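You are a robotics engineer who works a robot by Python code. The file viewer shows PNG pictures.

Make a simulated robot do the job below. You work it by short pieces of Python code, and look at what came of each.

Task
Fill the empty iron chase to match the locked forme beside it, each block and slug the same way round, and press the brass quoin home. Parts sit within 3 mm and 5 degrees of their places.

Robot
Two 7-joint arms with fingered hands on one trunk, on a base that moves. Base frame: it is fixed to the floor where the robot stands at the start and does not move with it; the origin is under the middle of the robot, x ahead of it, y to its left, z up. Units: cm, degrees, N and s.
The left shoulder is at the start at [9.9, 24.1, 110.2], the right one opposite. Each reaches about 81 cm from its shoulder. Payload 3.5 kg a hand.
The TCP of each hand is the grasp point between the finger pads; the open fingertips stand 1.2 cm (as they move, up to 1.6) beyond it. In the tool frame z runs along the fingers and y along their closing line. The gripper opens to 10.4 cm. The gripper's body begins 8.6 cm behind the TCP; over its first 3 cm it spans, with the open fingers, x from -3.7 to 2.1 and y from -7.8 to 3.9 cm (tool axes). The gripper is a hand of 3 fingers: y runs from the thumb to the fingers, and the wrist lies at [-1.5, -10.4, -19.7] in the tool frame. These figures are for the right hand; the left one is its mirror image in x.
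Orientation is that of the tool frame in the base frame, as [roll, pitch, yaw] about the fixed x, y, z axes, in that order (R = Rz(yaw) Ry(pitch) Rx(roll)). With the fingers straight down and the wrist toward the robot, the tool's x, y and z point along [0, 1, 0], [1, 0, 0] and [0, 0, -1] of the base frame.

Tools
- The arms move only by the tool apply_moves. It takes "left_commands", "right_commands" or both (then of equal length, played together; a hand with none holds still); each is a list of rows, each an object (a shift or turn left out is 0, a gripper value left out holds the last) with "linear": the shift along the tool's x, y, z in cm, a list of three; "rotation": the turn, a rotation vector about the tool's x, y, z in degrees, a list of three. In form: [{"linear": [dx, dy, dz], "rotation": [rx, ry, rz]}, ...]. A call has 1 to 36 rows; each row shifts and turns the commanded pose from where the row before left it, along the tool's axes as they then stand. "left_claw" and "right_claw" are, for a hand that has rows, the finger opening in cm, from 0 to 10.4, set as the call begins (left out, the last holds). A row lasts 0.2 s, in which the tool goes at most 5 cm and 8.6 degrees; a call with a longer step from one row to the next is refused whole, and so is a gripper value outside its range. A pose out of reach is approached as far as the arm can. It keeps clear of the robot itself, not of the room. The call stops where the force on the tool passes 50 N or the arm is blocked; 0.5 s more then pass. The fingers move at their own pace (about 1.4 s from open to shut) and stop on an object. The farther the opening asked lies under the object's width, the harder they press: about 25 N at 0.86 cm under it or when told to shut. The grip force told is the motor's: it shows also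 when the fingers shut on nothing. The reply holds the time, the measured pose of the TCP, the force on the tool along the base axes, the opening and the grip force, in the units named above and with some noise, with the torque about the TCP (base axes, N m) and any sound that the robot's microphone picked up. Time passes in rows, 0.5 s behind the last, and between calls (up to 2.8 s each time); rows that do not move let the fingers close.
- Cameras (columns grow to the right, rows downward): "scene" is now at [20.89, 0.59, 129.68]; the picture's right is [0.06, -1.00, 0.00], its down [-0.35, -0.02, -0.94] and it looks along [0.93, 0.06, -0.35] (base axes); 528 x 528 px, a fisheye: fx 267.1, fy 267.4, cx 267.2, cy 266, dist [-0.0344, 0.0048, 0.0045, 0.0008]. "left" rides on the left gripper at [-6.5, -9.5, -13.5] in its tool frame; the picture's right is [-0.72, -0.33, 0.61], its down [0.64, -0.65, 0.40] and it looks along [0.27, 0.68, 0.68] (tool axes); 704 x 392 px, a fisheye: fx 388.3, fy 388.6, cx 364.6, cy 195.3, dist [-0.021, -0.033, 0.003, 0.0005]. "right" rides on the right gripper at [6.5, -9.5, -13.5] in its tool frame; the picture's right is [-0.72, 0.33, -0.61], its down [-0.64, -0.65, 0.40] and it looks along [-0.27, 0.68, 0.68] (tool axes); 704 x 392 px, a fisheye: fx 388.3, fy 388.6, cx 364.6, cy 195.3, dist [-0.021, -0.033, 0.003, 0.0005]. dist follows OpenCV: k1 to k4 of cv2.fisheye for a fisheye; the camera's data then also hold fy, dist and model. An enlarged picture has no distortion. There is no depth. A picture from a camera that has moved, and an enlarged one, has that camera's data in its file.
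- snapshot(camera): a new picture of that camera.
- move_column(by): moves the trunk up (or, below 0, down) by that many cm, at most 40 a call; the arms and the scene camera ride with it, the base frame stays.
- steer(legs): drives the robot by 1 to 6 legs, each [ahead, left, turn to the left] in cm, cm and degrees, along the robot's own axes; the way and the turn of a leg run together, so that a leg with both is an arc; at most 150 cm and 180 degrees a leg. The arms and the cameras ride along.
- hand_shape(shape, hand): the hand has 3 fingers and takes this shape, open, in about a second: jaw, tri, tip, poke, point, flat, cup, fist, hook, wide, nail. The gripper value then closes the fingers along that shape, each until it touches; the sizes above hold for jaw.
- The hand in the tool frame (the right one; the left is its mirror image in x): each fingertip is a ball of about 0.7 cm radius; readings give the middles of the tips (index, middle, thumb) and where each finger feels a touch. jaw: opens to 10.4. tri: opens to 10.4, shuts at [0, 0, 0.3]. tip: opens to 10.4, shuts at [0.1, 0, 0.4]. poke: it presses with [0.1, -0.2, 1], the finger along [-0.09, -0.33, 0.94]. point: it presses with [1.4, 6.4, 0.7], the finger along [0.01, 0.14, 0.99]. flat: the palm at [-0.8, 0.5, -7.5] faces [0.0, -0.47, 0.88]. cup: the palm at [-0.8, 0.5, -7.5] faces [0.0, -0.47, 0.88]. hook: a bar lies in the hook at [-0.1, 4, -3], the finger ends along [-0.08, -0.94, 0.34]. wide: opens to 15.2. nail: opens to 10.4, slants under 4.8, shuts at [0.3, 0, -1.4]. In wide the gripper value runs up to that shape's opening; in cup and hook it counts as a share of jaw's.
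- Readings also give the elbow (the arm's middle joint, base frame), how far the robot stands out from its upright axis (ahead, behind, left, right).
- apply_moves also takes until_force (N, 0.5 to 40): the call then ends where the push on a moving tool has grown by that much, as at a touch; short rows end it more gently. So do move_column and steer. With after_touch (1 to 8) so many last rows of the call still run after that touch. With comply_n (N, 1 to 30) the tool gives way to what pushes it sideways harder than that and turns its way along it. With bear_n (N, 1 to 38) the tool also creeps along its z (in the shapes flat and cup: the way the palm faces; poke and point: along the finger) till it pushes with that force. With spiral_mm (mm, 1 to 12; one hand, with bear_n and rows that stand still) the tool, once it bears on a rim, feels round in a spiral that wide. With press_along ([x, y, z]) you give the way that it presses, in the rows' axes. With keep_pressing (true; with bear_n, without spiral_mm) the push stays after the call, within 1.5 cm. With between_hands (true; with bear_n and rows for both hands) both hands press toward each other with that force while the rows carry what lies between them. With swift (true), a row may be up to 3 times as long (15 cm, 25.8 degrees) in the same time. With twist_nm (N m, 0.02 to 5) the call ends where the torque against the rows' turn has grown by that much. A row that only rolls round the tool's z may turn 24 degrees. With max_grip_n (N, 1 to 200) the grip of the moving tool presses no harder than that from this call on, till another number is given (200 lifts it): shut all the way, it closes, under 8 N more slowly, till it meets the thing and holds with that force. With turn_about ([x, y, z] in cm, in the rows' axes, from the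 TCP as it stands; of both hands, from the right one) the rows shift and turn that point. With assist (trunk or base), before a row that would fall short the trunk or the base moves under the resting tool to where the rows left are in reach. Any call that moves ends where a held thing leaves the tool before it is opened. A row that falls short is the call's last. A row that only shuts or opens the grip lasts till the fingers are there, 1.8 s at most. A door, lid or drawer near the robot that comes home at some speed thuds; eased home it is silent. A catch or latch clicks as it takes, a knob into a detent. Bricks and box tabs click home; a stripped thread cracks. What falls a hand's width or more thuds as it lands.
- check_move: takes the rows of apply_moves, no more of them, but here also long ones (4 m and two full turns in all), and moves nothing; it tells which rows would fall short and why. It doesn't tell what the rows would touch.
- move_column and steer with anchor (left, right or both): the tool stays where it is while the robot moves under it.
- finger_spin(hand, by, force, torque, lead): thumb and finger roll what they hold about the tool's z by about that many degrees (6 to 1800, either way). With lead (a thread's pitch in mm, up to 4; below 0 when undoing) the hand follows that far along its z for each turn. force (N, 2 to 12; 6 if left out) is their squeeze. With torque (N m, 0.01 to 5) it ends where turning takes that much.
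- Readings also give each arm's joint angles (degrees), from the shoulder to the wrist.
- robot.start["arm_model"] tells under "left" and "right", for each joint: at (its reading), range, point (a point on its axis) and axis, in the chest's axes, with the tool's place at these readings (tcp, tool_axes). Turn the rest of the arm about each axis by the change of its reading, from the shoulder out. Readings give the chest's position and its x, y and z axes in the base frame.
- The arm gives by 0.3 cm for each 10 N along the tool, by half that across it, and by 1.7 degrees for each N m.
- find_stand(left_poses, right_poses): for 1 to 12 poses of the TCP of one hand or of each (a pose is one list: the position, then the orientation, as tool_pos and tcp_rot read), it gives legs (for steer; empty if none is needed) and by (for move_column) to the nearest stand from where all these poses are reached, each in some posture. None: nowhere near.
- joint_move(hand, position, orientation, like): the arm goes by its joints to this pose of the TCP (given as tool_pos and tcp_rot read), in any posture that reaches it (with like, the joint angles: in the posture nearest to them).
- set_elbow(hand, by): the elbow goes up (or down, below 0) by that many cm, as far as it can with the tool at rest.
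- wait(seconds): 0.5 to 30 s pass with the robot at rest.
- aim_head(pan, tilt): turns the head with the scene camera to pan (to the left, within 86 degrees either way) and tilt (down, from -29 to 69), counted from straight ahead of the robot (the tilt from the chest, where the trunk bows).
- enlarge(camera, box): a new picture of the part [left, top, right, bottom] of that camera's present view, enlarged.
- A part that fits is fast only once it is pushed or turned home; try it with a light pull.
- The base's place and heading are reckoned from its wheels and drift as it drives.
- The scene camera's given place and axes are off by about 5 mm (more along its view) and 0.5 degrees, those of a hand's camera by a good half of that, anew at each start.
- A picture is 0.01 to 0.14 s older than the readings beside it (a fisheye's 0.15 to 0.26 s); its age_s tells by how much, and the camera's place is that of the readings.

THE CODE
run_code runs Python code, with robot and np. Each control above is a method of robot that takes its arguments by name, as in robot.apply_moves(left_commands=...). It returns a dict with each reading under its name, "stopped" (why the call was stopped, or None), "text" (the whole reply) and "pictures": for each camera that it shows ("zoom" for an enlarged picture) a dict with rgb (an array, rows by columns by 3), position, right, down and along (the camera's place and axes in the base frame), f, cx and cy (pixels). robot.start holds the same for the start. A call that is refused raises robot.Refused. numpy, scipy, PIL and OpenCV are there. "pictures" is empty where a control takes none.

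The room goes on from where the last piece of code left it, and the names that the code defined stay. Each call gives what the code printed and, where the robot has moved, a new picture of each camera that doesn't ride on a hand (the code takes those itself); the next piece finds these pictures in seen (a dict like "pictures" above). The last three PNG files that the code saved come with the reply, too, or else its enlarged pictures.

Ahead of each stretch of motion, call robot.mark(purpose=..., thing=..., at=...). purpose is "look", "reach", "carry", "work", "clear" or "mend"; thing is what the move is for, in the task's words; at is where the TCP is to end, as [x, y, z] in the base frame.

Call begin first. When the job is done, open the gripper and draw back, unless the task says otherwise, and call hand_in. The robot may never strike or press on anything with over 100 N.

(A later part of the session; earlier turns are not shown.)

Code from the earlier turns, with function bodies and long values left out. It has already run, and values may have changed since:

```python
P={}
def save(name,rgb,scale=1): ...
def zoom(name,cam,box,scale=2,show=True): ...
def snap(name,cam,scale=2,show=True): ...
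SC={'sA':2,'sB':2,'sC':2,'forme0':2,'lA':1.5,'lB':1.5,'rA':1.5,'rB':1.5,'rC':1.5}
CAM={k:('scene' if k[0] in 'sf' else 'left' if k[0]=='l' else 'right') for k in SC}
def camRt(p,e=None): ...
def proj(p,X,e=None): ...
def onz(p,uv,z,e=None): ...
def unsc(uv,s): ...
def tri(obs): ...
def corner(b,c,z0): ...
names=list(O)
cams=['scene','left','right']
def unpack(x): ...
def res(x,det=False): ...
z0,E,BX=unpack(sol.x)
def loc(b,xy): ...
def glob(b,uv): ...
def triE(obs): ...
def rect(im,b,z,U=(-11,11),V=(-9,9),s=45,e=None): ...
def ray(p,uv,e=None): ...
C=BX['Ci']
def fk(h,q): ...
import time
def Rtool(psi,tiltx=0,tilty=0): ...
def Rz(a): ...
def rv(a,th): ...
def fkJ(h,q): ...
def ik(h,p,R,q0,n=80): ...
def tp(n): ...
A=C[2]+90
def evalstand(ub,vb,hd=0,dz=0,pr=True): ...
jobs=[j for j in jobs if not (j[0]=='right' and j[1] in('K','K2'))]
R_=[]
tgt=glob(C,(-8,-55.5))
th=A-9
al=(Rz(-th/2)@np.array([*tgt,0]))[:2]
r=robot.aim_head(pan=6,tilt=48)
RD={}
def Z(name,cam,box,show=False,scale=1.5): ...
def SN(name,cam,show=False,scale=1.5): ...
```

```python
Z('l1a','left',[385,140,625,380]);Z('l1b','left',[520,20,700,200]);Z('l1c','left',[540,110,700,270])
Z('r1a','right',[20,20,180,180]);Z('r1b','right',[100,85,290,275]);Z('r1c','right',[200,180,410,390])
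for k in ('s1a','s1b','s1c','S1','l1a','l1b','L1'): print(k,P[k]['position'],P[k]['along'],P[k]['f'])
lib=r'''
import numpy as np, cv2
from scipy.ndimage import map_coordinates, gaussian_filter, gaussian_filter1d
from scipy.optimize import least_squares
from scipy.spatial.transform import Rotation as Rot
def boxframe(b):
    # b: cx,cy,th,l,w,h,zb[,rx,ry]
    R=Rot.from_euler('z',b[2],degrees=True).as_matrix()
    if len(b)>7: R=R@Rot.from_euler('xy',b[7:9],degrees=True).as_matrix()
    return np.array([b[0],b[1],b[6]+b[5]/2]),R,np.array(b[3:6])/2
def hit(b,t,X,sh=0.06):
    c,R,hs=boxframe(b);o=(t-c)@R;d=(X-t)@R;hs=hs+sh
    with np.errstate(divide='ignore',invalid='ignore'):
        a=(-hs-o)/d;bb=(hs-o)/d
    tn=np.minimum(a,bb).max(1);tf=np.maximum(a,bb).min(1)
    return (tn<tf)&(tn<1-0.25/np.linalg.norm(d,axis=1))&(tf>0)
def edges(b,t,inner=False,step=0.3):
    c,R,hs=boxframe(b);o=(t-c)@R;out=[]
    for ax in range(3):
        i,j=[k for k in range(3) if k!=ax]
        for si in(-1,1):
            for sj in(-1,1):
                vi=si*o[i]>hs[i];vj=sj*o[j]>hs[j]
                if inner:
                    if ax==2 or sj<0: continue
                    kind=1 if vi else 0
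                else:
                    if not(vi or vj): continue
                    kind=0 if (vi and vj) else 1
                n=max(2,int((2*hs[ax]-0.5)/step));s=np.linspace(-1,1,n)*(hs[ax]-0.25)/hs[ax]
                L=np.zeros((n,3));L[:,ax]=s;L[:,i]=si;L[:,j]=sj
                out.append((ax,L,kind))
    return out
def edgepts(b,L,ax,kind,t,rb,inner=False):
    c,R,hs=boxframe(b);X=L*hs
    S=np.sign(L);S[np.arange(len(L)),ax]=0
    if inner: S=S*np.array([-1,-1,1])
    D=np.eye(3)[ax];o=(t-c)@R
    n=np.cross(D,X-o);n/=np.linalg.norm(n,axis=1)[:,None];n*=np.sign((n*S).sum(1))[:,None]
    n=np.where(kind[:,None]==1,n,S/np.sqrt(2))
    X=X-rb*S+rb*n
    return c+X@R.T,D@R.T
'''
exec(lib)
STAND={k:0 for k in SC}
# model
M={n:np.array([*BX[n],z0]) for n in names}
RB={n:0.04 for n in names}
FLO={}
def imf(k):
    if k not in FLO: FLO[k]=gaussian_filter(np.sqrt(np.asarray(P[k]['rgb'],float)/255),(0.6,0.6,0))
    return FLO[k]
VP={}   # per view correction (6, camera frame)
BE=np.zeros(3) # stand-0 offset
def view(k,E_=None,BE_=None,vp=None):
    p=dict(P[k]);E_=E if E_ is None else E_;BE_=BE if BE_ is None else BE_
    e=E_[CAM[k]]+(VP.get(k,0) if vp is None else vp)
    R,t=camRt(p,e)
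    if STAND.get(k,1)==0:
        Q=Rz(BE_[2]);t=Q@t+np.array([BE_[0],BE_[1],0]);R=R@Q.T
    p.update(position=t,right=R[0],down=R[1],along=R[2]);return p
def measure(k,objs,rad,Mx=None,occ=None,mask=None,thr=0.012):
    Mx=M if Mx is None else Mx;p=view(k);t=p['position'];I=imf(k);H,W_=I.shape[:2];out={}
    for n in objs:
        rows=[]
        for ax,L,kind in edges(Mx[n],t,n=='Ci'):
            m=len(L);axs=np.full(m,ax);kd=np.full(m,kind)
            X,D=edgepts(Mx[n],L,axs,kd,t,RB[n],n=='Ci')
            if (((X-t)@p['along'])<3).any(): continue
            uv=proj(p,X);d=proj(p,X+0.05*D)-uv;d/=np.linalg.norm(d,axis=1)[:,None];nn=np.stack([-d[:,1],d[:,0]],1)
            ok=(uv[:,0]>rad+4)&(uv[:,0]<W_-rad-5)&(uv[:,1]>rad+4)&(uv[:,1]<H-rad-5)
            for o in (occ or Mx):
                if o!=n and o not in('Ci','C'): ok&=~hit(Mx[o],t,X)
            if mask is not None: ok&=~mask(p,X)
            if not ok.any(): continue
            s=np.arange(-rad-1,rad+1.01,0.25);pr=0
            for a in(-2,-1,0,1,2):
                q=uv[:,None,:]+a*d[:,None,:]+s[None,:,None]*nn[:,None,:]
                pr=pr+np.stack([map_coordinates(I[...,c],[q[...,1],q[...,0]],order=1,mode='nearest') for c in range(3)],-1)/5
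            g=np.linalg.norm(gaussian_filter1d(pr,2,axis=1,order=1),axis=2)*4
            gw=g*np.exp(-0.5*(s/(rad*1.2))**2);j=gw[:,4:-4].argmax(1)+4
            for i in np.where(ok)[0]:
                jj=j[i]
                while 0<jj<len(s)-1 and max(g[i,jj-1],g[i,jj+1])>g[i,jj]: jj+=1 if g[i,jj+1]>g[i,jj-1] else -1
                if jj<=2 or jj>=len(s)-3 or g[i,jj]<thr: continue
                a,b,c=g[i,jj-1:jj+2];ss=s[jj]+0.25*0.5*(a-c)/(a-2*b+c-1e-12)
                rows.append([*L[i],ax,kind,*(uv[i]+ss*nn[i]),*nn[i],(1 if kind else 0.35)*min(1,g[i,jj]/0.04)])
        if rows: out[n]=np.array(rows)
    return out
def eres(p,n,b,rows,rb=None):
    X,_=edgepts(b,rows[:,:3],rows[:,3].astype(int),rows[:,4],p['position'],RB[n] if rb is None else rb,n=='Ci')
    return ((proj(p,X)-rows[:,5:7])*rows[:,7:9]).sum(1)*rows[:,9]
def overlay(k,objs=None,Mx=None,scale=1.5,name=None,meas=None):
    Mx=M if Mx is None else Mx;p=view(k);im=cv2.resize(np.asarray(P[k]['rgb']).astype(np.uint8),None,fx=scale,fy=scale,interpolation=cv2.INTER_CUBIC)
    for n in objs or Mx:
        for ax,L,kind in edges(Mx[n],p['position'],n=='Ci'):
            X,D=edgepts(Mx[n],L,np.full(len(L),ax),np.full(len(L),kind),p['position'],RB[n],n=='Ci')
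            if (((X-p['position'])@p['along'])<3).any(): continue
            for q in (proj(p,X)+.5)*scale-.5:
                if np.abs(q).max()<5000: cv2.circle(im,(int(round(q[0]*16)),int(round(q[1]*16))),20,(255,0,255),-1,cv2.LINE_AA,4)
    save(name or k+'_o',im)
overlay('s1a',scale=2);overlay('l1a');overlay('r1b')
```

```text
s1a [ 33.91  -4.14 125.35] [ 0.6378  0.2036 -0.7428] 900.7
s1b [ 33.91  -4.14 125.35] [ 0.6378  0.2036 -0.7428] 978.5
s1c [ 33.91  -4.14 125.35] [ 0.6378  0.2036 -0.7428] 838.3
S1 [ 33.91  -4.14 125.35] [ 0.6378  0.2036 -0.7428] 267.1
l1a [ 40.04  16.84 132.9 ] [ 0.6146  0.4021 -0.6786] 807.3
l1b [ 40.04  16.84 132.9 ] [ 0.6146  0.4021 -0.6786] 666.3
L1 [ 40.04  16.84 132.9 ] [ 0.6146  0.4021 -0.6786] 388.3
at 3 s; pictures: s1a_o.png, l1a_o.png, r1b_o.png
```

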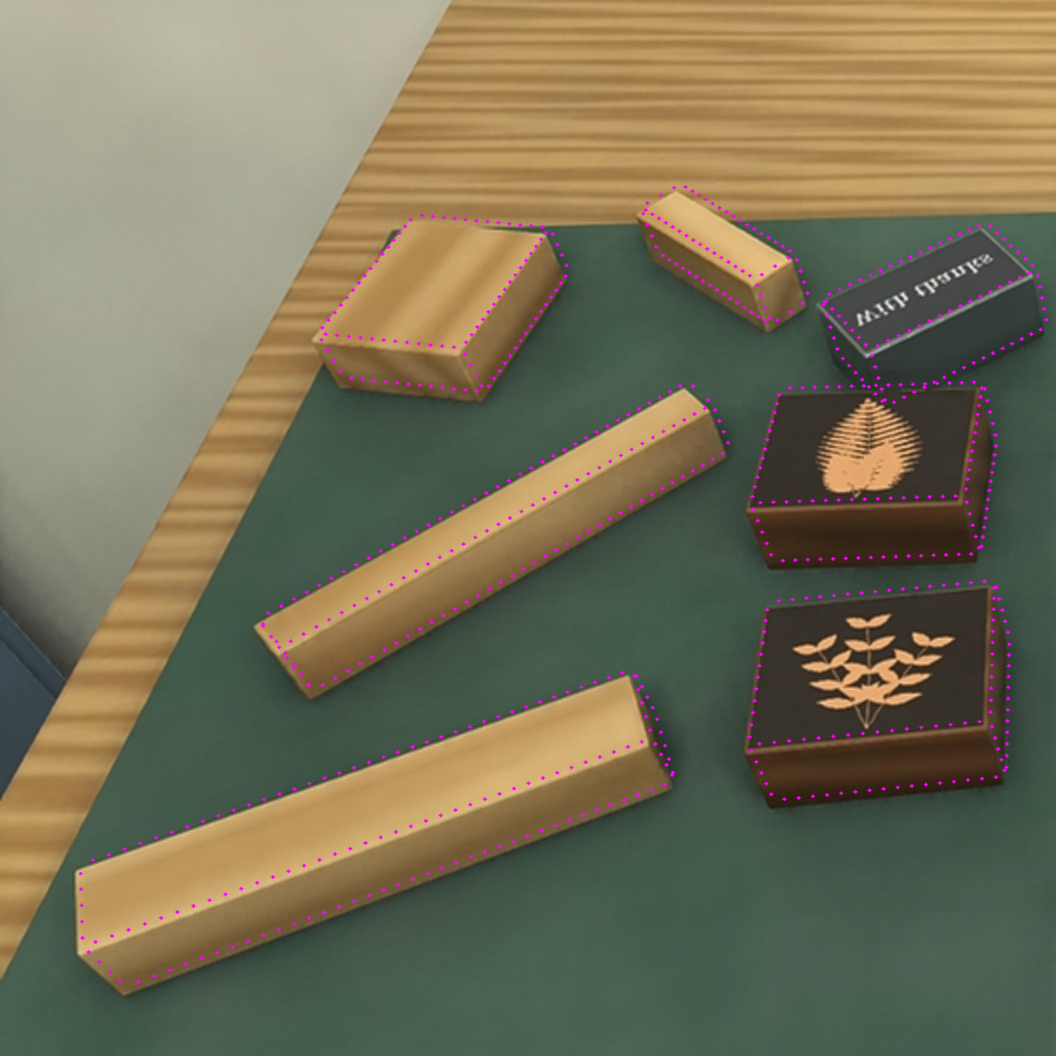

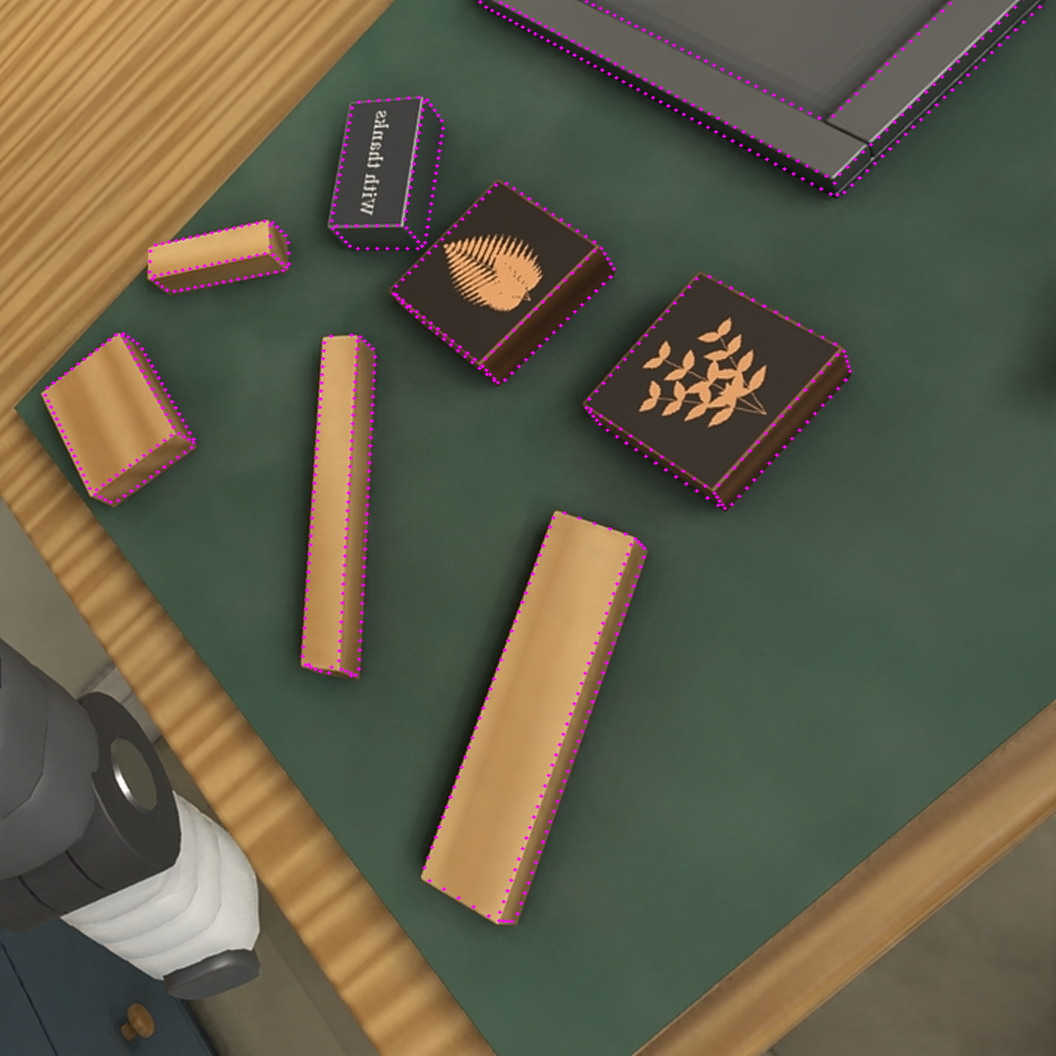

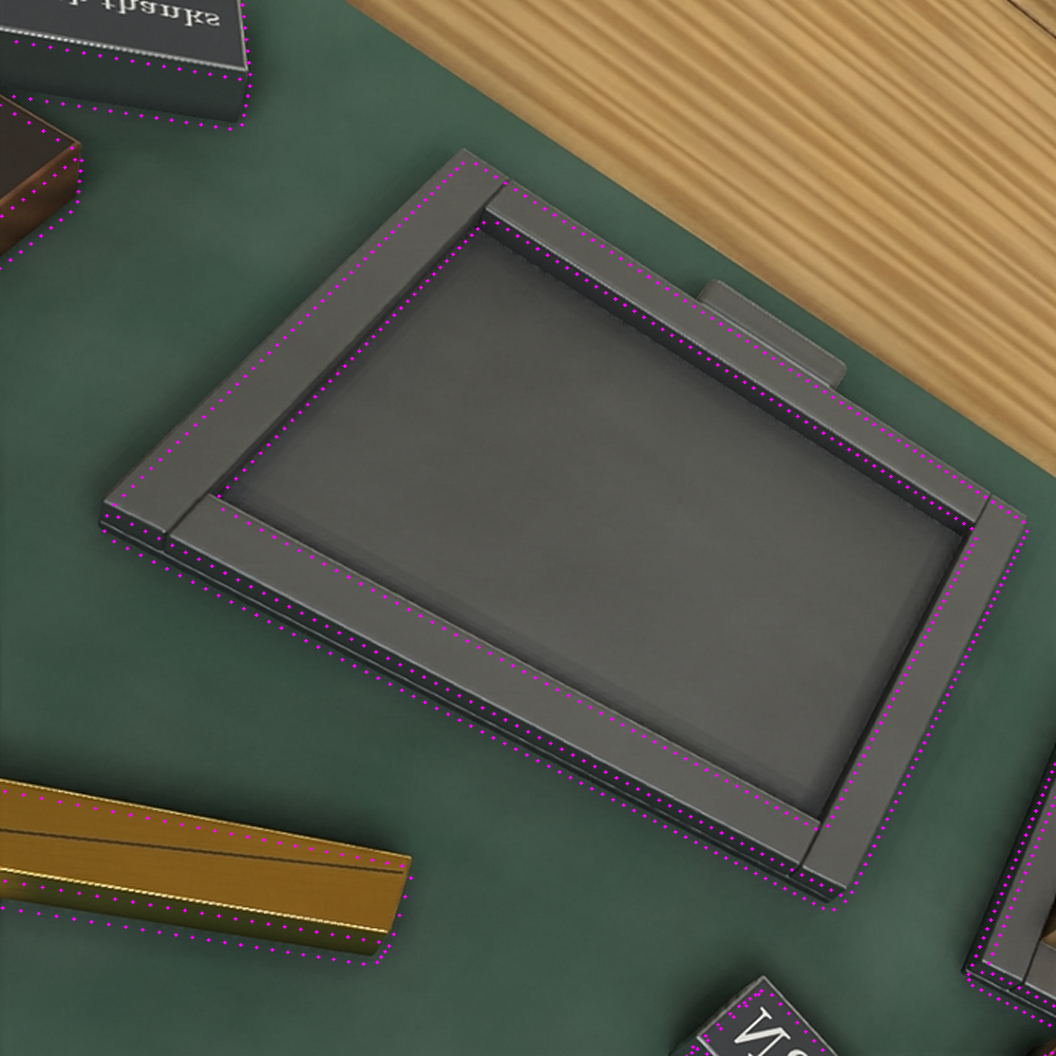

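```python
from scipy.sparse import lil_matrix
GRP={k:CAM[k]+'0' for k in SC}
for k in ('s1a','s1b','s1c','l1a','l1b','l1c','r1a','r1b','r1c'): GRP[k]=CAM[k]+'1'
GP={}
def setvp():
    for k,g in GRP.items(): VP[k]=GP.get(g,np.zeros(6))
def alignview(ks,objs,rads=(9,6,4),Mx=None,sig=(.3,.3),mask=None,occ=None,pr=True):
    g=GRP[ks[0]];Mx=M if Mx is None else Mx
    for rad in rads:
        ms={k:measure(k,objs,rad,Mx,mask=mask,occ=occ) for k in ks}
        def f(v):
            r=[v/np.repeat(sig,3)]
            for k in ks:
                p=view(k,vp=v);r+=[eres(p,n,Mx[n],rows) for n,rows in ms[k].items()]
            return np.concatenate(r)
        s=least_squares(f,GP.get(g,np.zeros(6)),loss='cauchy',f_scale=rad/5);GP[g]=s.x;setvp()
    if pr: print(g,s.x.round(2),len(s.fun),np.median(np.abs(s.fun)).round(2))
# reference forme contents as occluder
M['Rin']=np.array([*M['R'][:3],16.7,11.8,2.55,z0]);RB['Rin']=0.04
objs=[n for n in names]
for g in sorted(set(GRP.values())): alignview([k for k in GRP if GRP[k]==g],objs)
def BA(ks,objs,rad=3,sigv=(.08,.1),fixM=False):
    global BE,z0
    ms={k:measure(k,objs if not isinstance(objs,dict) else objs[k],rad) for k in ks}
    ob=sorted({n for k in ks for n in ms[k]});gs=sorted({GRP[k] for k in ks})
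    x0=np.concatenate([[z0],BE]+[E[c] for c in cams]+[GP.get(g,np.zeros(6)) for g in gs]+[M[n][:6] for n in ob])
    gi={g:22+6*i for i,g in enumerate(gs)};oi={n:22+6*len(gs)+6*i for i,n in enumerate(ob)}
    def f(x,sp=False):
        E_={c:x[4+6*i:10+6*i] for i,c in enumerate(cams)};r=[];cols=[]
        for k in ks:
            p=view(k,E_,x[1:4],x[gi[GRP[k]]:gi[GRP[k]]+6]);ci=4+6*cams.index(CAM[k])
            for n,rows in ms[k].items():
                r.append(eres(p,n,[*x[oi[n]:oi[n]+6],x[0]],rows)/0.7)
                if sp: cols.append([0,1,2,3,*range(ci,ci+6),*range(gi[GRP[k]],gi[GRP[k]]+6),*range(oi[n],oi[n]+6)])
        r=[np.sign(a)*np.sqrt(np.log1p(a*a))*0.5 for a in r]
        for i,c in enumerate(cams):
            r.append(E_[c]/((1 if c=='scene' else .6)*np.array([.4,.4,.6,.4,.4,.4])));cols.append(list(range(4+6*i,10+6*i)))
        for g in gs: r.append(x[gi[g]:gi[g]+6]/np.repeat(sigv,3));cols.append(list(range(gi[g],gi[g]+6)))
        r.append(x[1:4]/0.5);cols.append([1,2,3])
        if sp:
            S=lil_matrix((sum(map(len,r)),len(x)));a=0
            for rr,cc in zip(r,cols): S[a:a+len(rr),cc]=1;a+=len(rr)
            return S
        return np.concatenate(r)
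    from scipy.optimize._numdiff import approx_derivative,group_columns
    S=f(x0,True).tocsr();gr=group_columns(S)
    jac=lambda x: approx_derivative(f,x,method='2-point',abs_step=1e-5,sparsity=(S,gr)).toarray()
    s=least_squares(f,x0,jac=jac,max_nfev=15);x=s.x
    z0=x[0];BE=x[1:4]
    for i,c in enumerate(cams):E[c]=x[4+6*i:10+6*i]
    for g in gs:GP[g]=x[gi[g]:gi[g]+6]
    for n in ob:M[n]=np.array([*x[oi[n]:oi[n]+6],z0])
    setvp();sd=np.sqrt(np.diag(np.linalg.pinv(s.jac.T@s.jac)))
    print('z0',z0.round(2),'+-',sd[0].round(2),'BE',BE.round(2),'cost',round(s.cost),len(s.fun))
    return sd
t0=time.time()
for rad in (4,3): BA(list(GRP),objs,rad)
for c in cams: print(c,E[c].round(2))
for g in GP: print(g,GP[g].round(2))
for n in names: print(n,M[n].round(2))
print(time.time()-t0)
overlay('s1b',scale=2);overlay('r1c',objs)
```

```text
left0 [-0.13 -0.06  0.05  0.02 -0.19 -0.06] 1990 0.41
left1 [ 0.02 -0.08  0.   -0.08 -0.06 -0.24] 2534 0.4
right0 [ 0.18 -0.09  0.06  0.11  0.16  0.03] 2855 0.4
right1 [ 0.06  0.03 -0.14  0.33 -0.1   0.04] 2099 0.51
scene0 [-0.03 -0.1   0.02  0.11 -0.07 -0.01] 2344 0.62
scene1 [ 0.07 -0.2  -0.13  0.03 -0.11 -0.1 ] 1917 0.52
z0 89.39 +- 0.51 BE [ 0.02 -0.02  0.13] cost 629 13766
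z0 89.4 +- 0.51 BE [ 0.01 -0.02  0.13] cost 518 13877
scene [-0.01 -0.17 -0.28  0.19 -0.19  0.31]
left [ 0.07  0.18  0.27  0.25 -0.12 -0.07]
right [ 0.16  0.03 -0.15  0.13  0.13 -0.04]
left0 [-0.01  0.   -0.04  0.03 -0.07  0.02]
left1 [ 0.02  0.02  0.05  0.02  0.05 -0.04]
right0 [ 0.03 -0.02 -0.01 -0.02  0.04 -0.04]
right1 [-0.01  0.03  0.    0.04 -0.01  0.04]
scene0 [ 0.    0.02  0.01  0.07 -0.01  0.  ]
scene1 [-0.   -0.02 -0.01 -0.05  0.    0.02]
W [ 48.26  24.98 -44.78  11.87   2.34   1.85  89.4 ]
N [ 56.77  28.03 -26.1   11.85   1.34   1.82  89.4 ]
Q [ 63.85  35.43 -79.86   4.41   5.51   1.82  89.4 ]
S [  68.36   28.9  -109.43    5.48    1.54    1.82   89.4 ]
T [ 67.71  21.33 -32.37   5.47   2.92   2.21  89.4 ]
D [ 61.51  19.75 -69.3    5.47   4.41   2.2   89.4 ]
G [ 55.04  15.97 -64.78   5.44   4.42   2.2   89.4 ]
K [ 54.36   3.01 -52.65  11.86   1.95   2.04  89.4 ]
F [ 61.58 -11.58 -90.55   5.48   2.3    2.24  89.4 ]
B [ 65.33 -19.96 -90.3    7.85   5.48   2.25  89.4 ]
C [ 70.02   3.29 -69.14  19.97  14.94   1.31  89.4 ]
Ci [ 69.88   3.26 -69.18  16.97  11.92   1.42  89.4 ]
R [ 78.7  -19.5  -69.02  20.04  14.92   1.31  89.4 ]
78.6508800983429
at 3 s; pictures: s1b_o.png, r1c_o.png
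```

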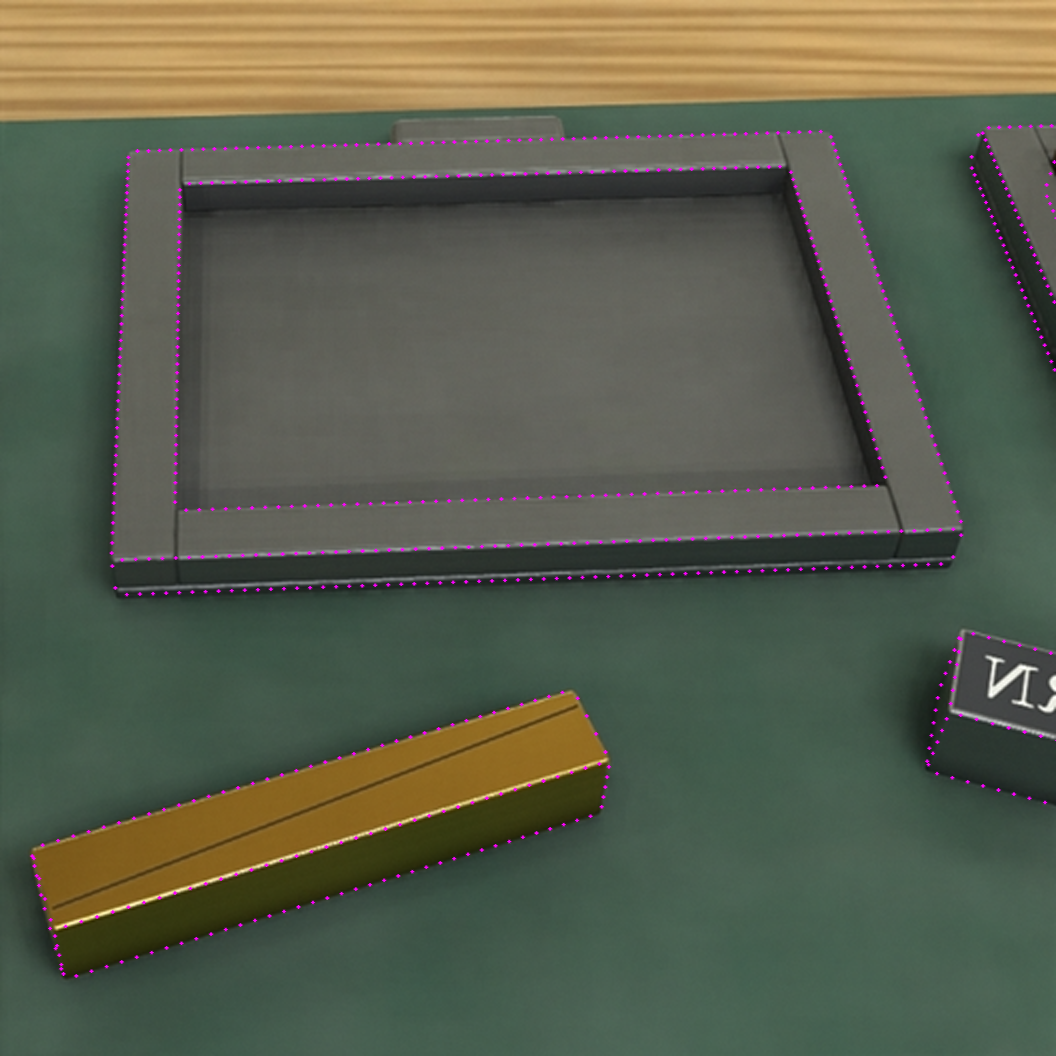

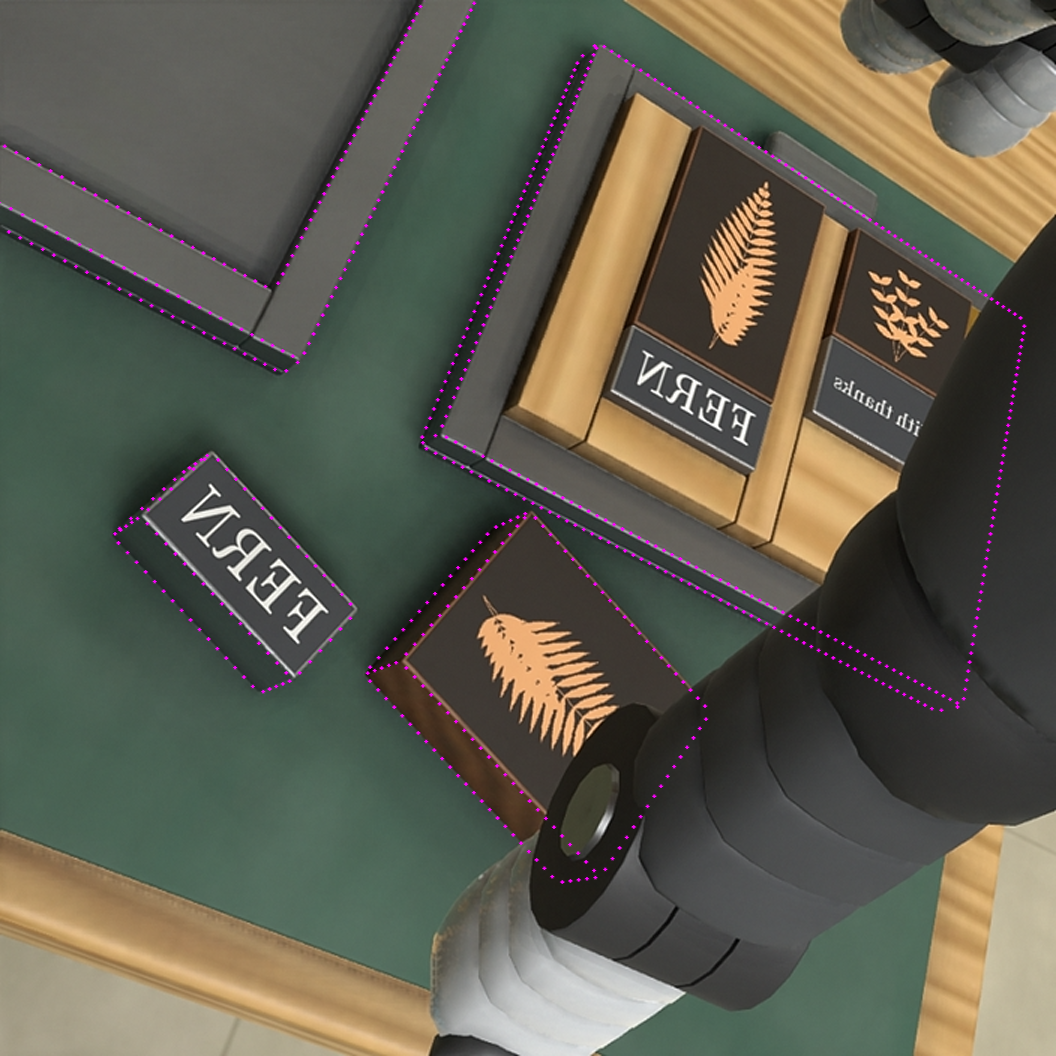

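```python
LAST={'r':r}
def pose(h,r=None):
    r=r or LAST['r'];return np.array(r[h+'_tool_pos'],float),Rot.from_euler('xyz',r[h+'_tcp_rot'],degrees=True).as_matrix()
def psi_of(R): return np.degrees(np.arctan2(R[1,1],R[0,1]))
def rows_from(ps,Rs):
    rows=[]
    for i in range(1,len(ps)):
        rows.append({'linear':[float(v) for v in Rs[i-1].T@(ps[i]-ps[i-1])],'rotation':[float(v) for v in np.degrees(Rot.from_matrix(Rs[i-1].T@Rs[i]).as_rotvec())]})
    return rows
def tilt_of(R): return Rot.from_matrix(Rtool(psi_of(R)).T@R).as_euler('xyz',degrees=True)[:2]
def path(h,wps,vmax=3.6,wmax=7.5,n=None,start=None,blend=2.5,psi0=None):
    # wps: [x,y,z,psi(,tx,ty)]; corners rounded, eased speed
    p0,R0=start or pose(h);a0=psi_of(R0)
    ref=wps[0][3] if psi0 is None else psi0
    a0+=360*np.round((ref-a0)/360)
    W=np.array([[*p0,a0,*tilt_of(R0)]]+[list(w)+[0]*(6-len(w)) for w in wps],float)
    wt=np.array([1,1,1]+[vmax/wmax]*3)
    def ln(d): return np.maximum(np.linalg.norm(d[...,:3],axis=-1),np.linalg.norm(d[...,3:],axis=-1)*vmax/wmax)
    pts=[W[0]]
    for i in range(1,len(W)-1):
        a=W[i-1]-W[i];b=W[i+1]-W[i];la=ln(a);lb=ln(b)
        s=W[i]+a*min(0.5,blend/la);e=W[i]+b*min(0.5,blend/lb)
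        for t in np.linspace(0,1,12): pts.append((1-t)**2*s+2*t*(1-t)*W[i]+t*t*e)
    pts.append(W[-1]);pts=np.array(pts);s=np.concatenate([[0],np.cumsum(ln(np.diff(pts,axis=0))+1e-9)]);L=s[-1]
    if n is None: n=max(2,int(np.ceil(L/vmax))+2)
    ramp=min(2.5,n/2);tt=np.arange(n)+.5;v=np.minimum(1,np.minimum(tt,n-tt)/ramp);ss=np.concatenate([[0],np.cumsum(v)])/v.sum()*L
    Q=np.stack([np.interp(ss,s,pts[:,k]) for k in range(6)],1)
    Rs=[Rtool(q[3],q[4],q[5]) for q in Q];Rs[0]=R0
    return rows_from(Q[:,:3],Rs)
STILL={'linear':[0,0,0],'rotation':[0,0,0]}
def rep(h,r=None):
    r=r or LAST['r'];p,R=pose(h,r)
    print(h,'t',r['time'],'stop',r['stopped'],'pos',p,'psi',psi_of(R).round(2),'tilt',tilt_of(R).round(2),'F',r[h+'_contact_force'],'T',r[h+'_wrist_torque'],'open',r[h+'_opening'],'grip',r[h+'_grasp_force'],'\n  tips',r[h+'_fingertips'],'q',r[h+'_joint angles'])
    known=('time','left_','right_','trunk','robot x','stands','chest','head')
    for l in r['text'].split('\n'):
        if not l.startswith(known) or 'touch' in l or 'mean' in l: print('  |',l)
def go(h,rows,claw=None,**kw):
    a={h+'_commands':rows}
    if claw is not None: a[h+'_claw']=float(claw)
    r=robot.apply_moves(**a,**kw);LAST['r']=r;rep(h);return r
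def chk(h,rows):
    r=robot.check_move(**{h+'_commands':rows});print(len(rows),r['text']);return r
b=M['W']
rows=path('left',[[b[0],b[1],96.0,b[2]]]);chk('left',rows)
robot.mark(purpose='reach',thing='wide wooden furniture',at=[b[0],b[1],91.0])
LAST['r']=robot.hand_shape(shape='wide',hand='left');rep('left')
rows=path('left',[[b[0],b[1],96.0,b[2]]])
go('left',rows,13.0)
SN('L2','left',True,2)
```

```text
10 every row is in reach
left fingertips at the last pose, as now bent (base frame): [[51.9, 20.6, 95.6], [53.2, 21.8, 95.5], [44.0, 29.3, 95.7]]
left t 4.0 stop None pos [ 47.99  24.98 119.6 ] psi 11.8 tilt [-0.  -0.1] F [-1.1, -0.6, -0.7] T [-0.01, -0.03, 0.01] open 15.07 grip 0.0 
  tips [[-0.66, 8.16, -1.45], [1.2, 8.26, -1.21], [0.08, -8.26, -1.42]] q [133.7, 58.6, -57.9, 118.0, 100.4, -115.2, 60.9]
left t 6.4 stop None pos [48.4  25.16 95.79] psi -44.6 tilt [0.2 0.2] F [-0.5, 0.2, 0.5] T [0.03, -0.01, 0.0] open 13.04 grip 0.1 
  tips [[-0.53, 7.05, -0.43], [1.09, 7.16, -0.4], [0.02, -7.28, -0.66]] q [93.3, 87.1, -68.4, 133.5, 104.3, -62.9, -10.5]
  | left joints allow a turn about the tool's z of: [190.0, -20.0]
at 7 s; pictures: scene, L2.png
```

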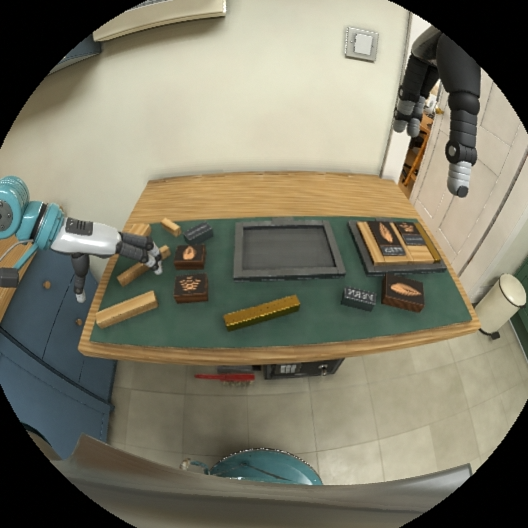

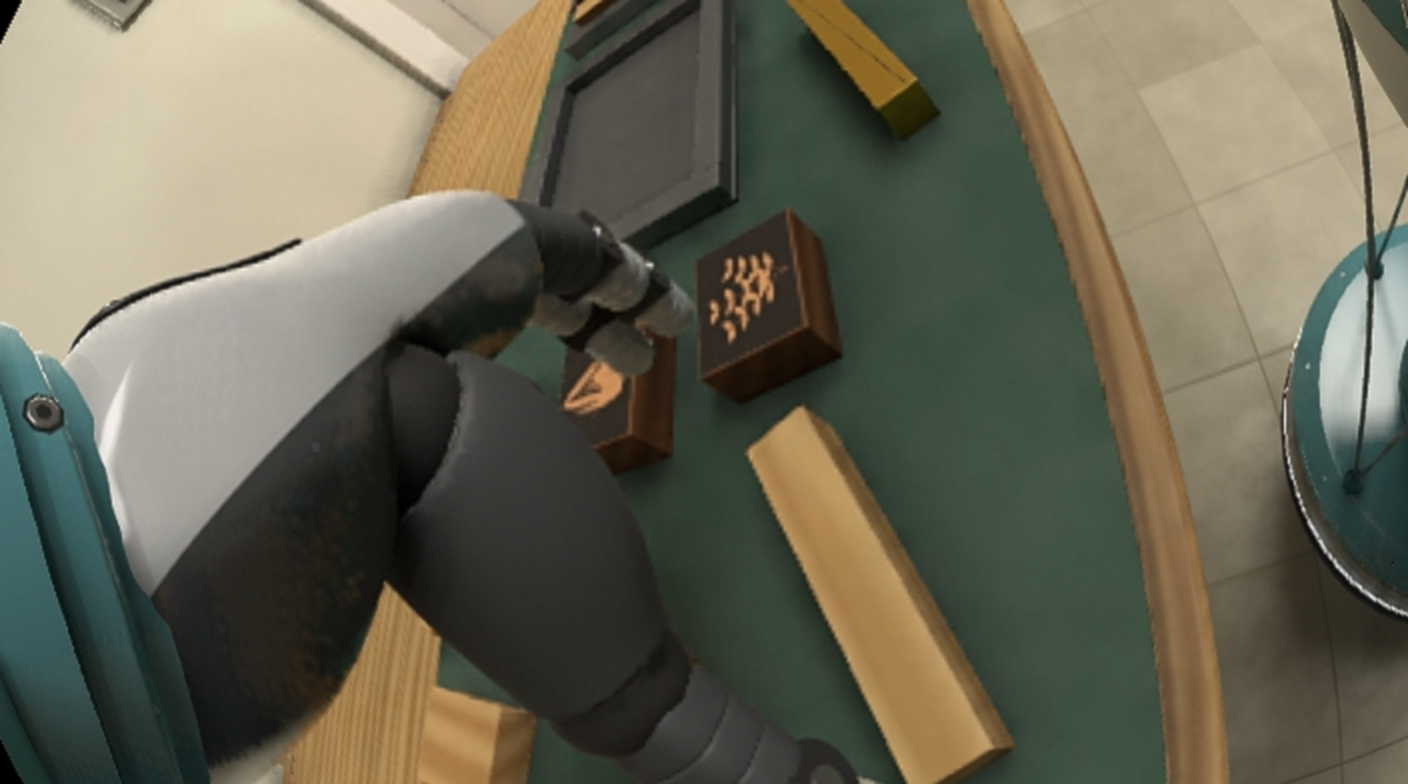

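```python
Z('l2a','left',[330,90,630,390]);Z('l2b','left',[270,0,480,210])
for k in ('l2a','l2b'):GRP[k]='left2'
Z('s2','scene',[60,210,200,350],True,2)
def handmask(h,r=None,rad=1.25):
    # rough capsules for the fingers and the hand, for occlusion
    r=r or LAST['r'];p,R=pose(h,r);T=np.array(r[h+'_fingertips']);sx=1 if h=='right' else -1
    segs=[]
    for i,t in enumerate(T):
        if i<2: m=np.array([t[0],max(t[1]+0.8,3.2),-4]);b=np.array([t[0],2.5,-8.5])
        else: m=np.array([t[0],min(t[1]-0.5,-2.8),-3.5]);b=np.array([-0.5*sx,-3.5,-9])
        segs+=[(t,m,rad*0.85),(m,b,rad*1.5)]
    segs+=[(np.array([-sx,0,-9.]),np.array([-1.5*sx,-10.4,-19.7]),4.2)]
    S=[];RR=[]
    for a,b,rd in segs:
        for s in np.linspace(0,1,8): S.append(p+R@(a+s*(b-a)));RR.append(rd)
    S=np.array(S);RR=np.array(RR)
    def f(pv,X):
        t=pv['position'];d=X-t;L=np.linalg.norm(d,axis=1);d=d/L[:,None];s=np.clip(d@(S-t).T,0,L[:,None]+0.0)
        return (np.linalg.norm(t+d[:,None,:]*s[...,None]-S[None],axis=2)<RR).any(1)
    return f
MASK={}
_measure=measure
def measure(k,objs,rad,Mx=None,occ=None,mask=None,thr=0.012):
    return _measure(k,objs,rad,Mx,occ,mask or MASK.get(k),thr)
for k in('l2a','l2b'):MASK[k]=handmask('left')
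alignview(['l2a','l2b'],objs,rads=(14,9,5,3))
overlay('l2a',objs);overlay('l2b',objs)
```

```text
left2 [ 0.03 -0.31  0.04 -0.14  0.01  0.07] 817 0.36
at 7 s; pictures: s2.png, l2a_o.png, l2b_o.png
```

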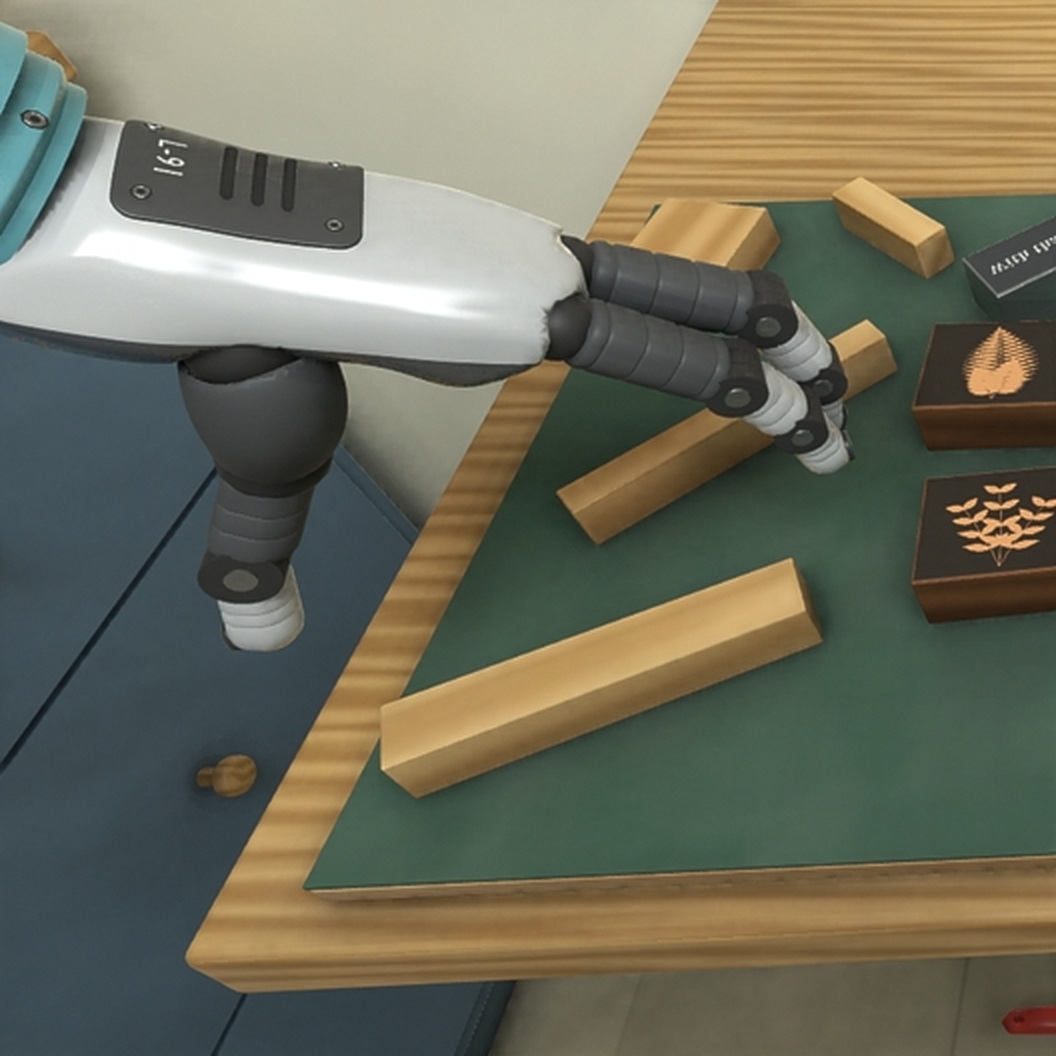

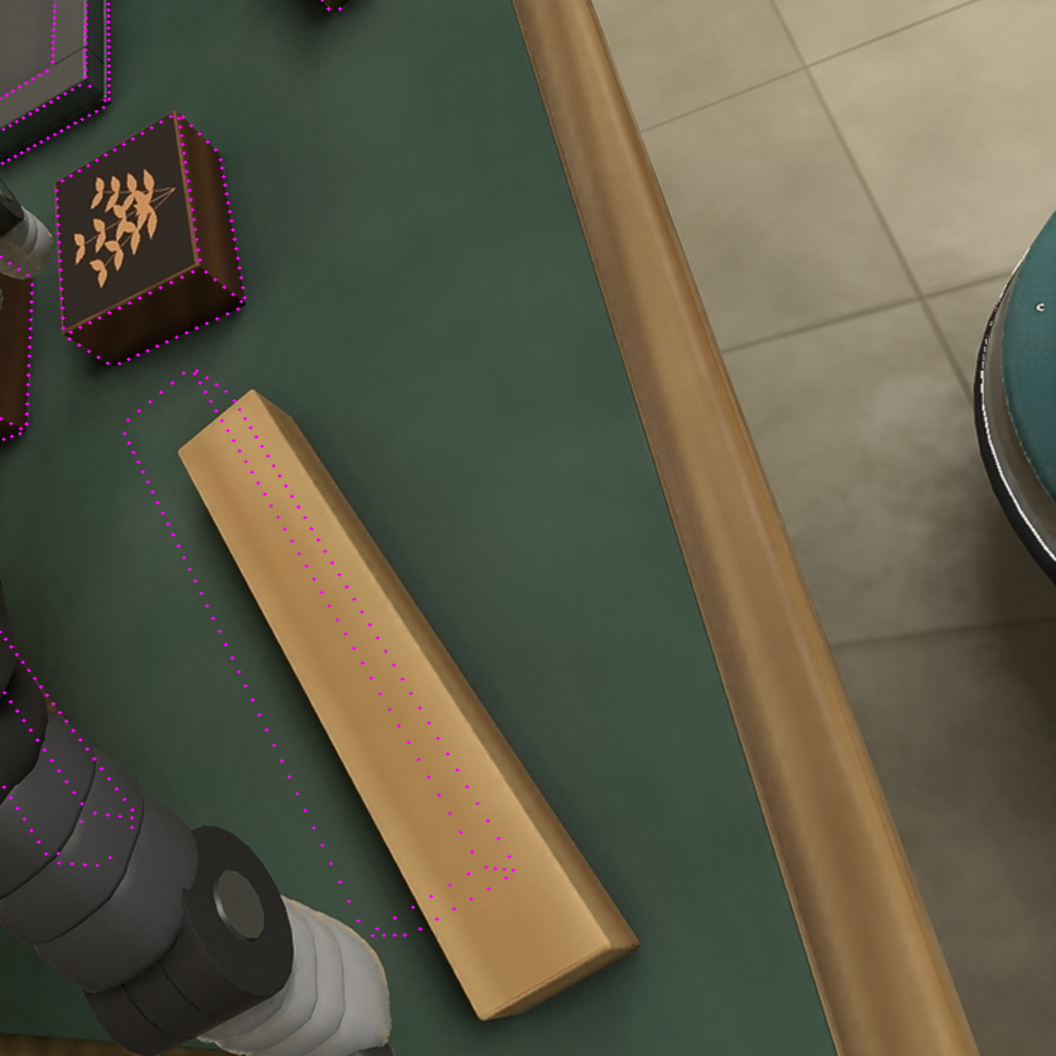

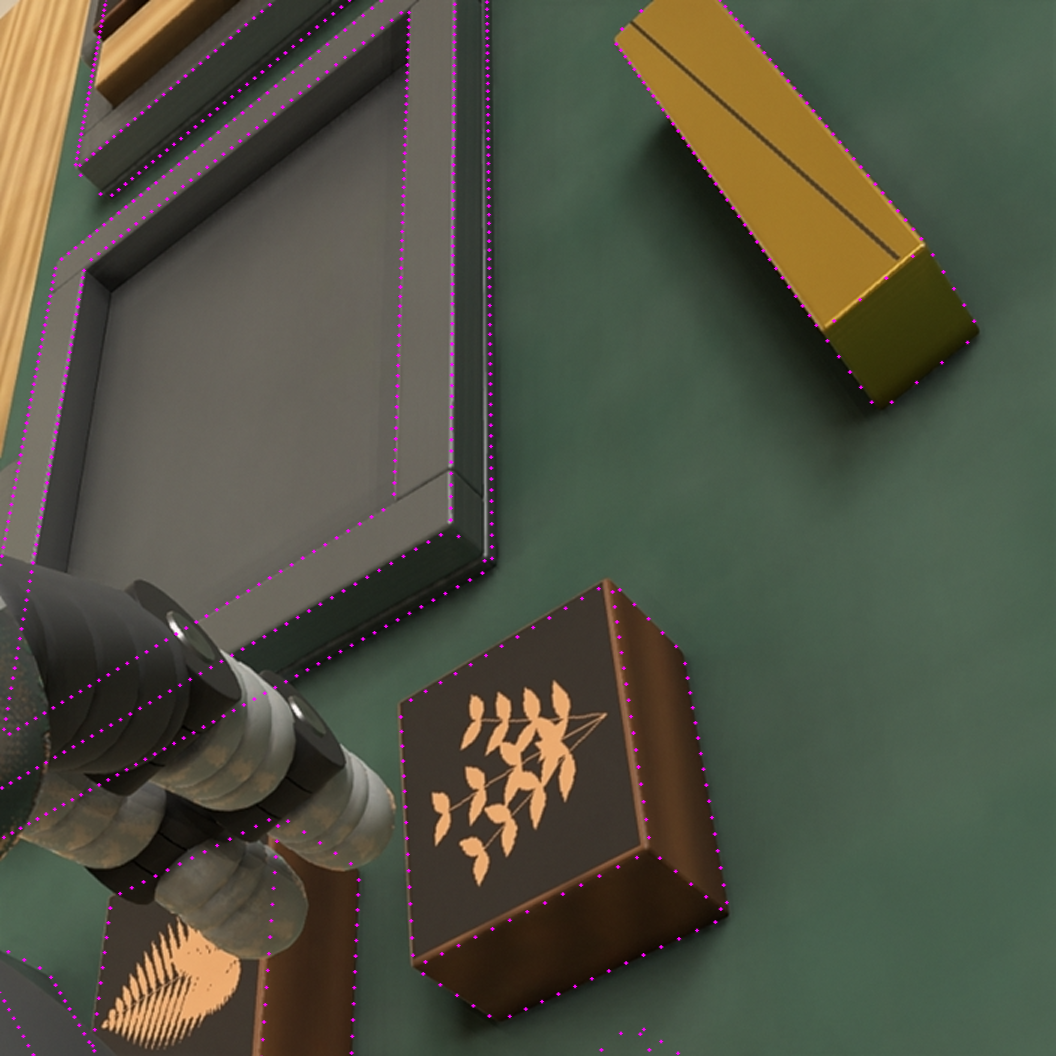

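```python
GRP['s2']='scene2';GP['scene2']=GP['scene1'].copy();setvp();MASK['s2']=handmask('left')
def bp(k,uv,z,s=1.5): return onz(view(k),unsc(uv,s),z)
pts=np.array([bp('l2a',q,z0+1.83) for q in [(179,451),(253,390),(610,948),(483,1021)]])
c=pts.mean(0);d=(pts[0]+pts[1]-pts[2]-pts[3])/2;print(c,np.degrees(np.arctan2(d[1],d[0])),np.linalg.norm(d))
pts=np.array([bp('s2',q,z0+1.83,2) for q in [(792,559),(804,600),(383,767),(381,707)]])
c2=pts.mean(0);d=(pts[0]+pts[1]-pts[2]-pts[3])/2;print(c2,np.degrees(np.arctan2(d[1],d[0])),np.linalg.norm(d))
Wold=M['W'].copy();M['W'][:3]=[c[0],c[1],np.degrees(np.arctan2(d[1],d[0]))]
def fitobj(n,ks,free=(0,1,2),rads=(8,5,3),Mx=None,pr=True,prior=None):
    Mx=M if Mx is None else Mx;free=list(free);b0=Mx[n].copy()
    for rad in rads:
        ms={k:measure(k,[n],rad,Mx).get(n) for k in ks};vs={k:view(k) for k in ks}
        def f(x):
            b=Mx[n].copy();b[free]=x
            return np.concatenate([eres(vs[k],n,b,ms[k]) for k in ks if ms[k] is not None]+[(x-b0[free])/(3. if prior is None else np.array(prior))])
        s=least_squares(f,Mx[n][free],loss='cauchy',f_scale=rad/5);Mx[n][free]=s.x
    if pr: print(n,ks,Mx[n].round(2),len(s.fun),np.median(np.abs(s.fun)).round(2))
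alignview(['s2'],['N','Q','S','G','D','T'],rads=(4,3),sig=(.08,.1))
fitobj('W',['s2']);fitobj('W',['l2a']);fitobj('W',['l2a','s2'])
overlay('s2',objs,scale=2)
```

```text
[46.29936058 25.43040337 91.22517025] -44.393111052691424 11.83249455134878
[46.9963538  25.46614665 91.22517025] -43.74271685615353 11.855916130390066
scene2 [-0.08  0.03  0.01  0.01 -0.07  0.06] 321 0.12
W ['s2'] [ 46.82  25.35 -44.49  11.87   2.34   1.85  89.4 ] 144 0.11
W ['l2a'] [ 46.97  25.37 -44.3   11.87   2.34   1.85  89.4 ] 77 0.15
W ['l2a', 's2'] [ 46.82  25.36 -44.61  11.87   2.34   1.85  89.4 ] 220 0.2
at 7 s; pictures: s2_o.png
```

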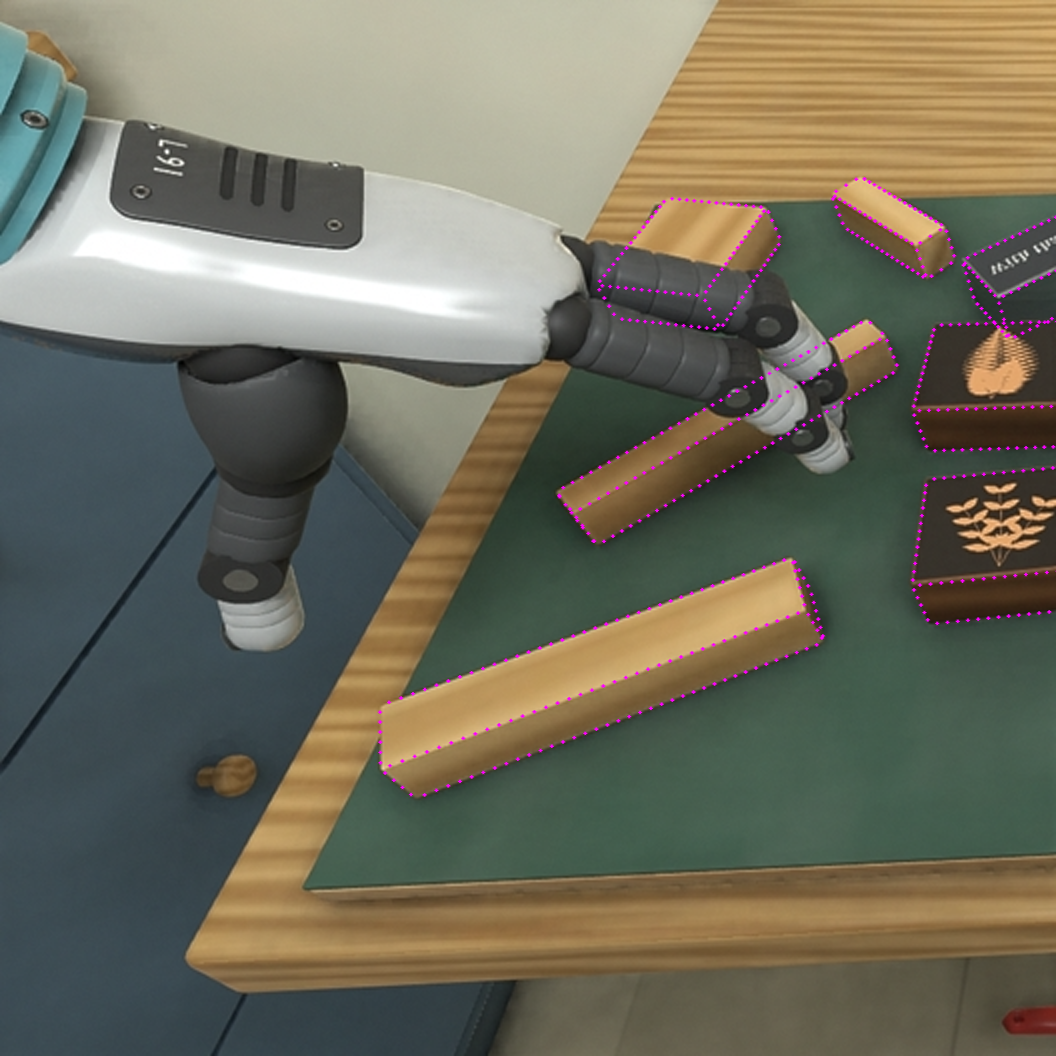

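```python
print(P['l2a']['position'],P['l2b']['position'],P['L2']['position'],P['l2a']['age_s'])
Z('l2c','left',[330,90,630,390]);GRP['l2c']='left2';MASK['l2c']=MASK['l2a'];setvp()
overlay('l2a',objs);overlay('l2c',objs)
print([bp('l2a',q,z0+1.83).round(2) for q in [(179,451),(253,390),(610,948),(483,1021)]])
```

```text
[ 37.14  27.11 109.25] [ 37.14  27.11 109.25] [ 37.14  27.12 109.24] 0.178
[array([51.32, 22.1 , 91.23]), array([49.73, 20.49, 91.23]), array([41.29, 28.76, 91.23]), array([42.85, 30.38, 91.23])]
at 7 s; pictures: l2a_o.png, l2c_o.png
```

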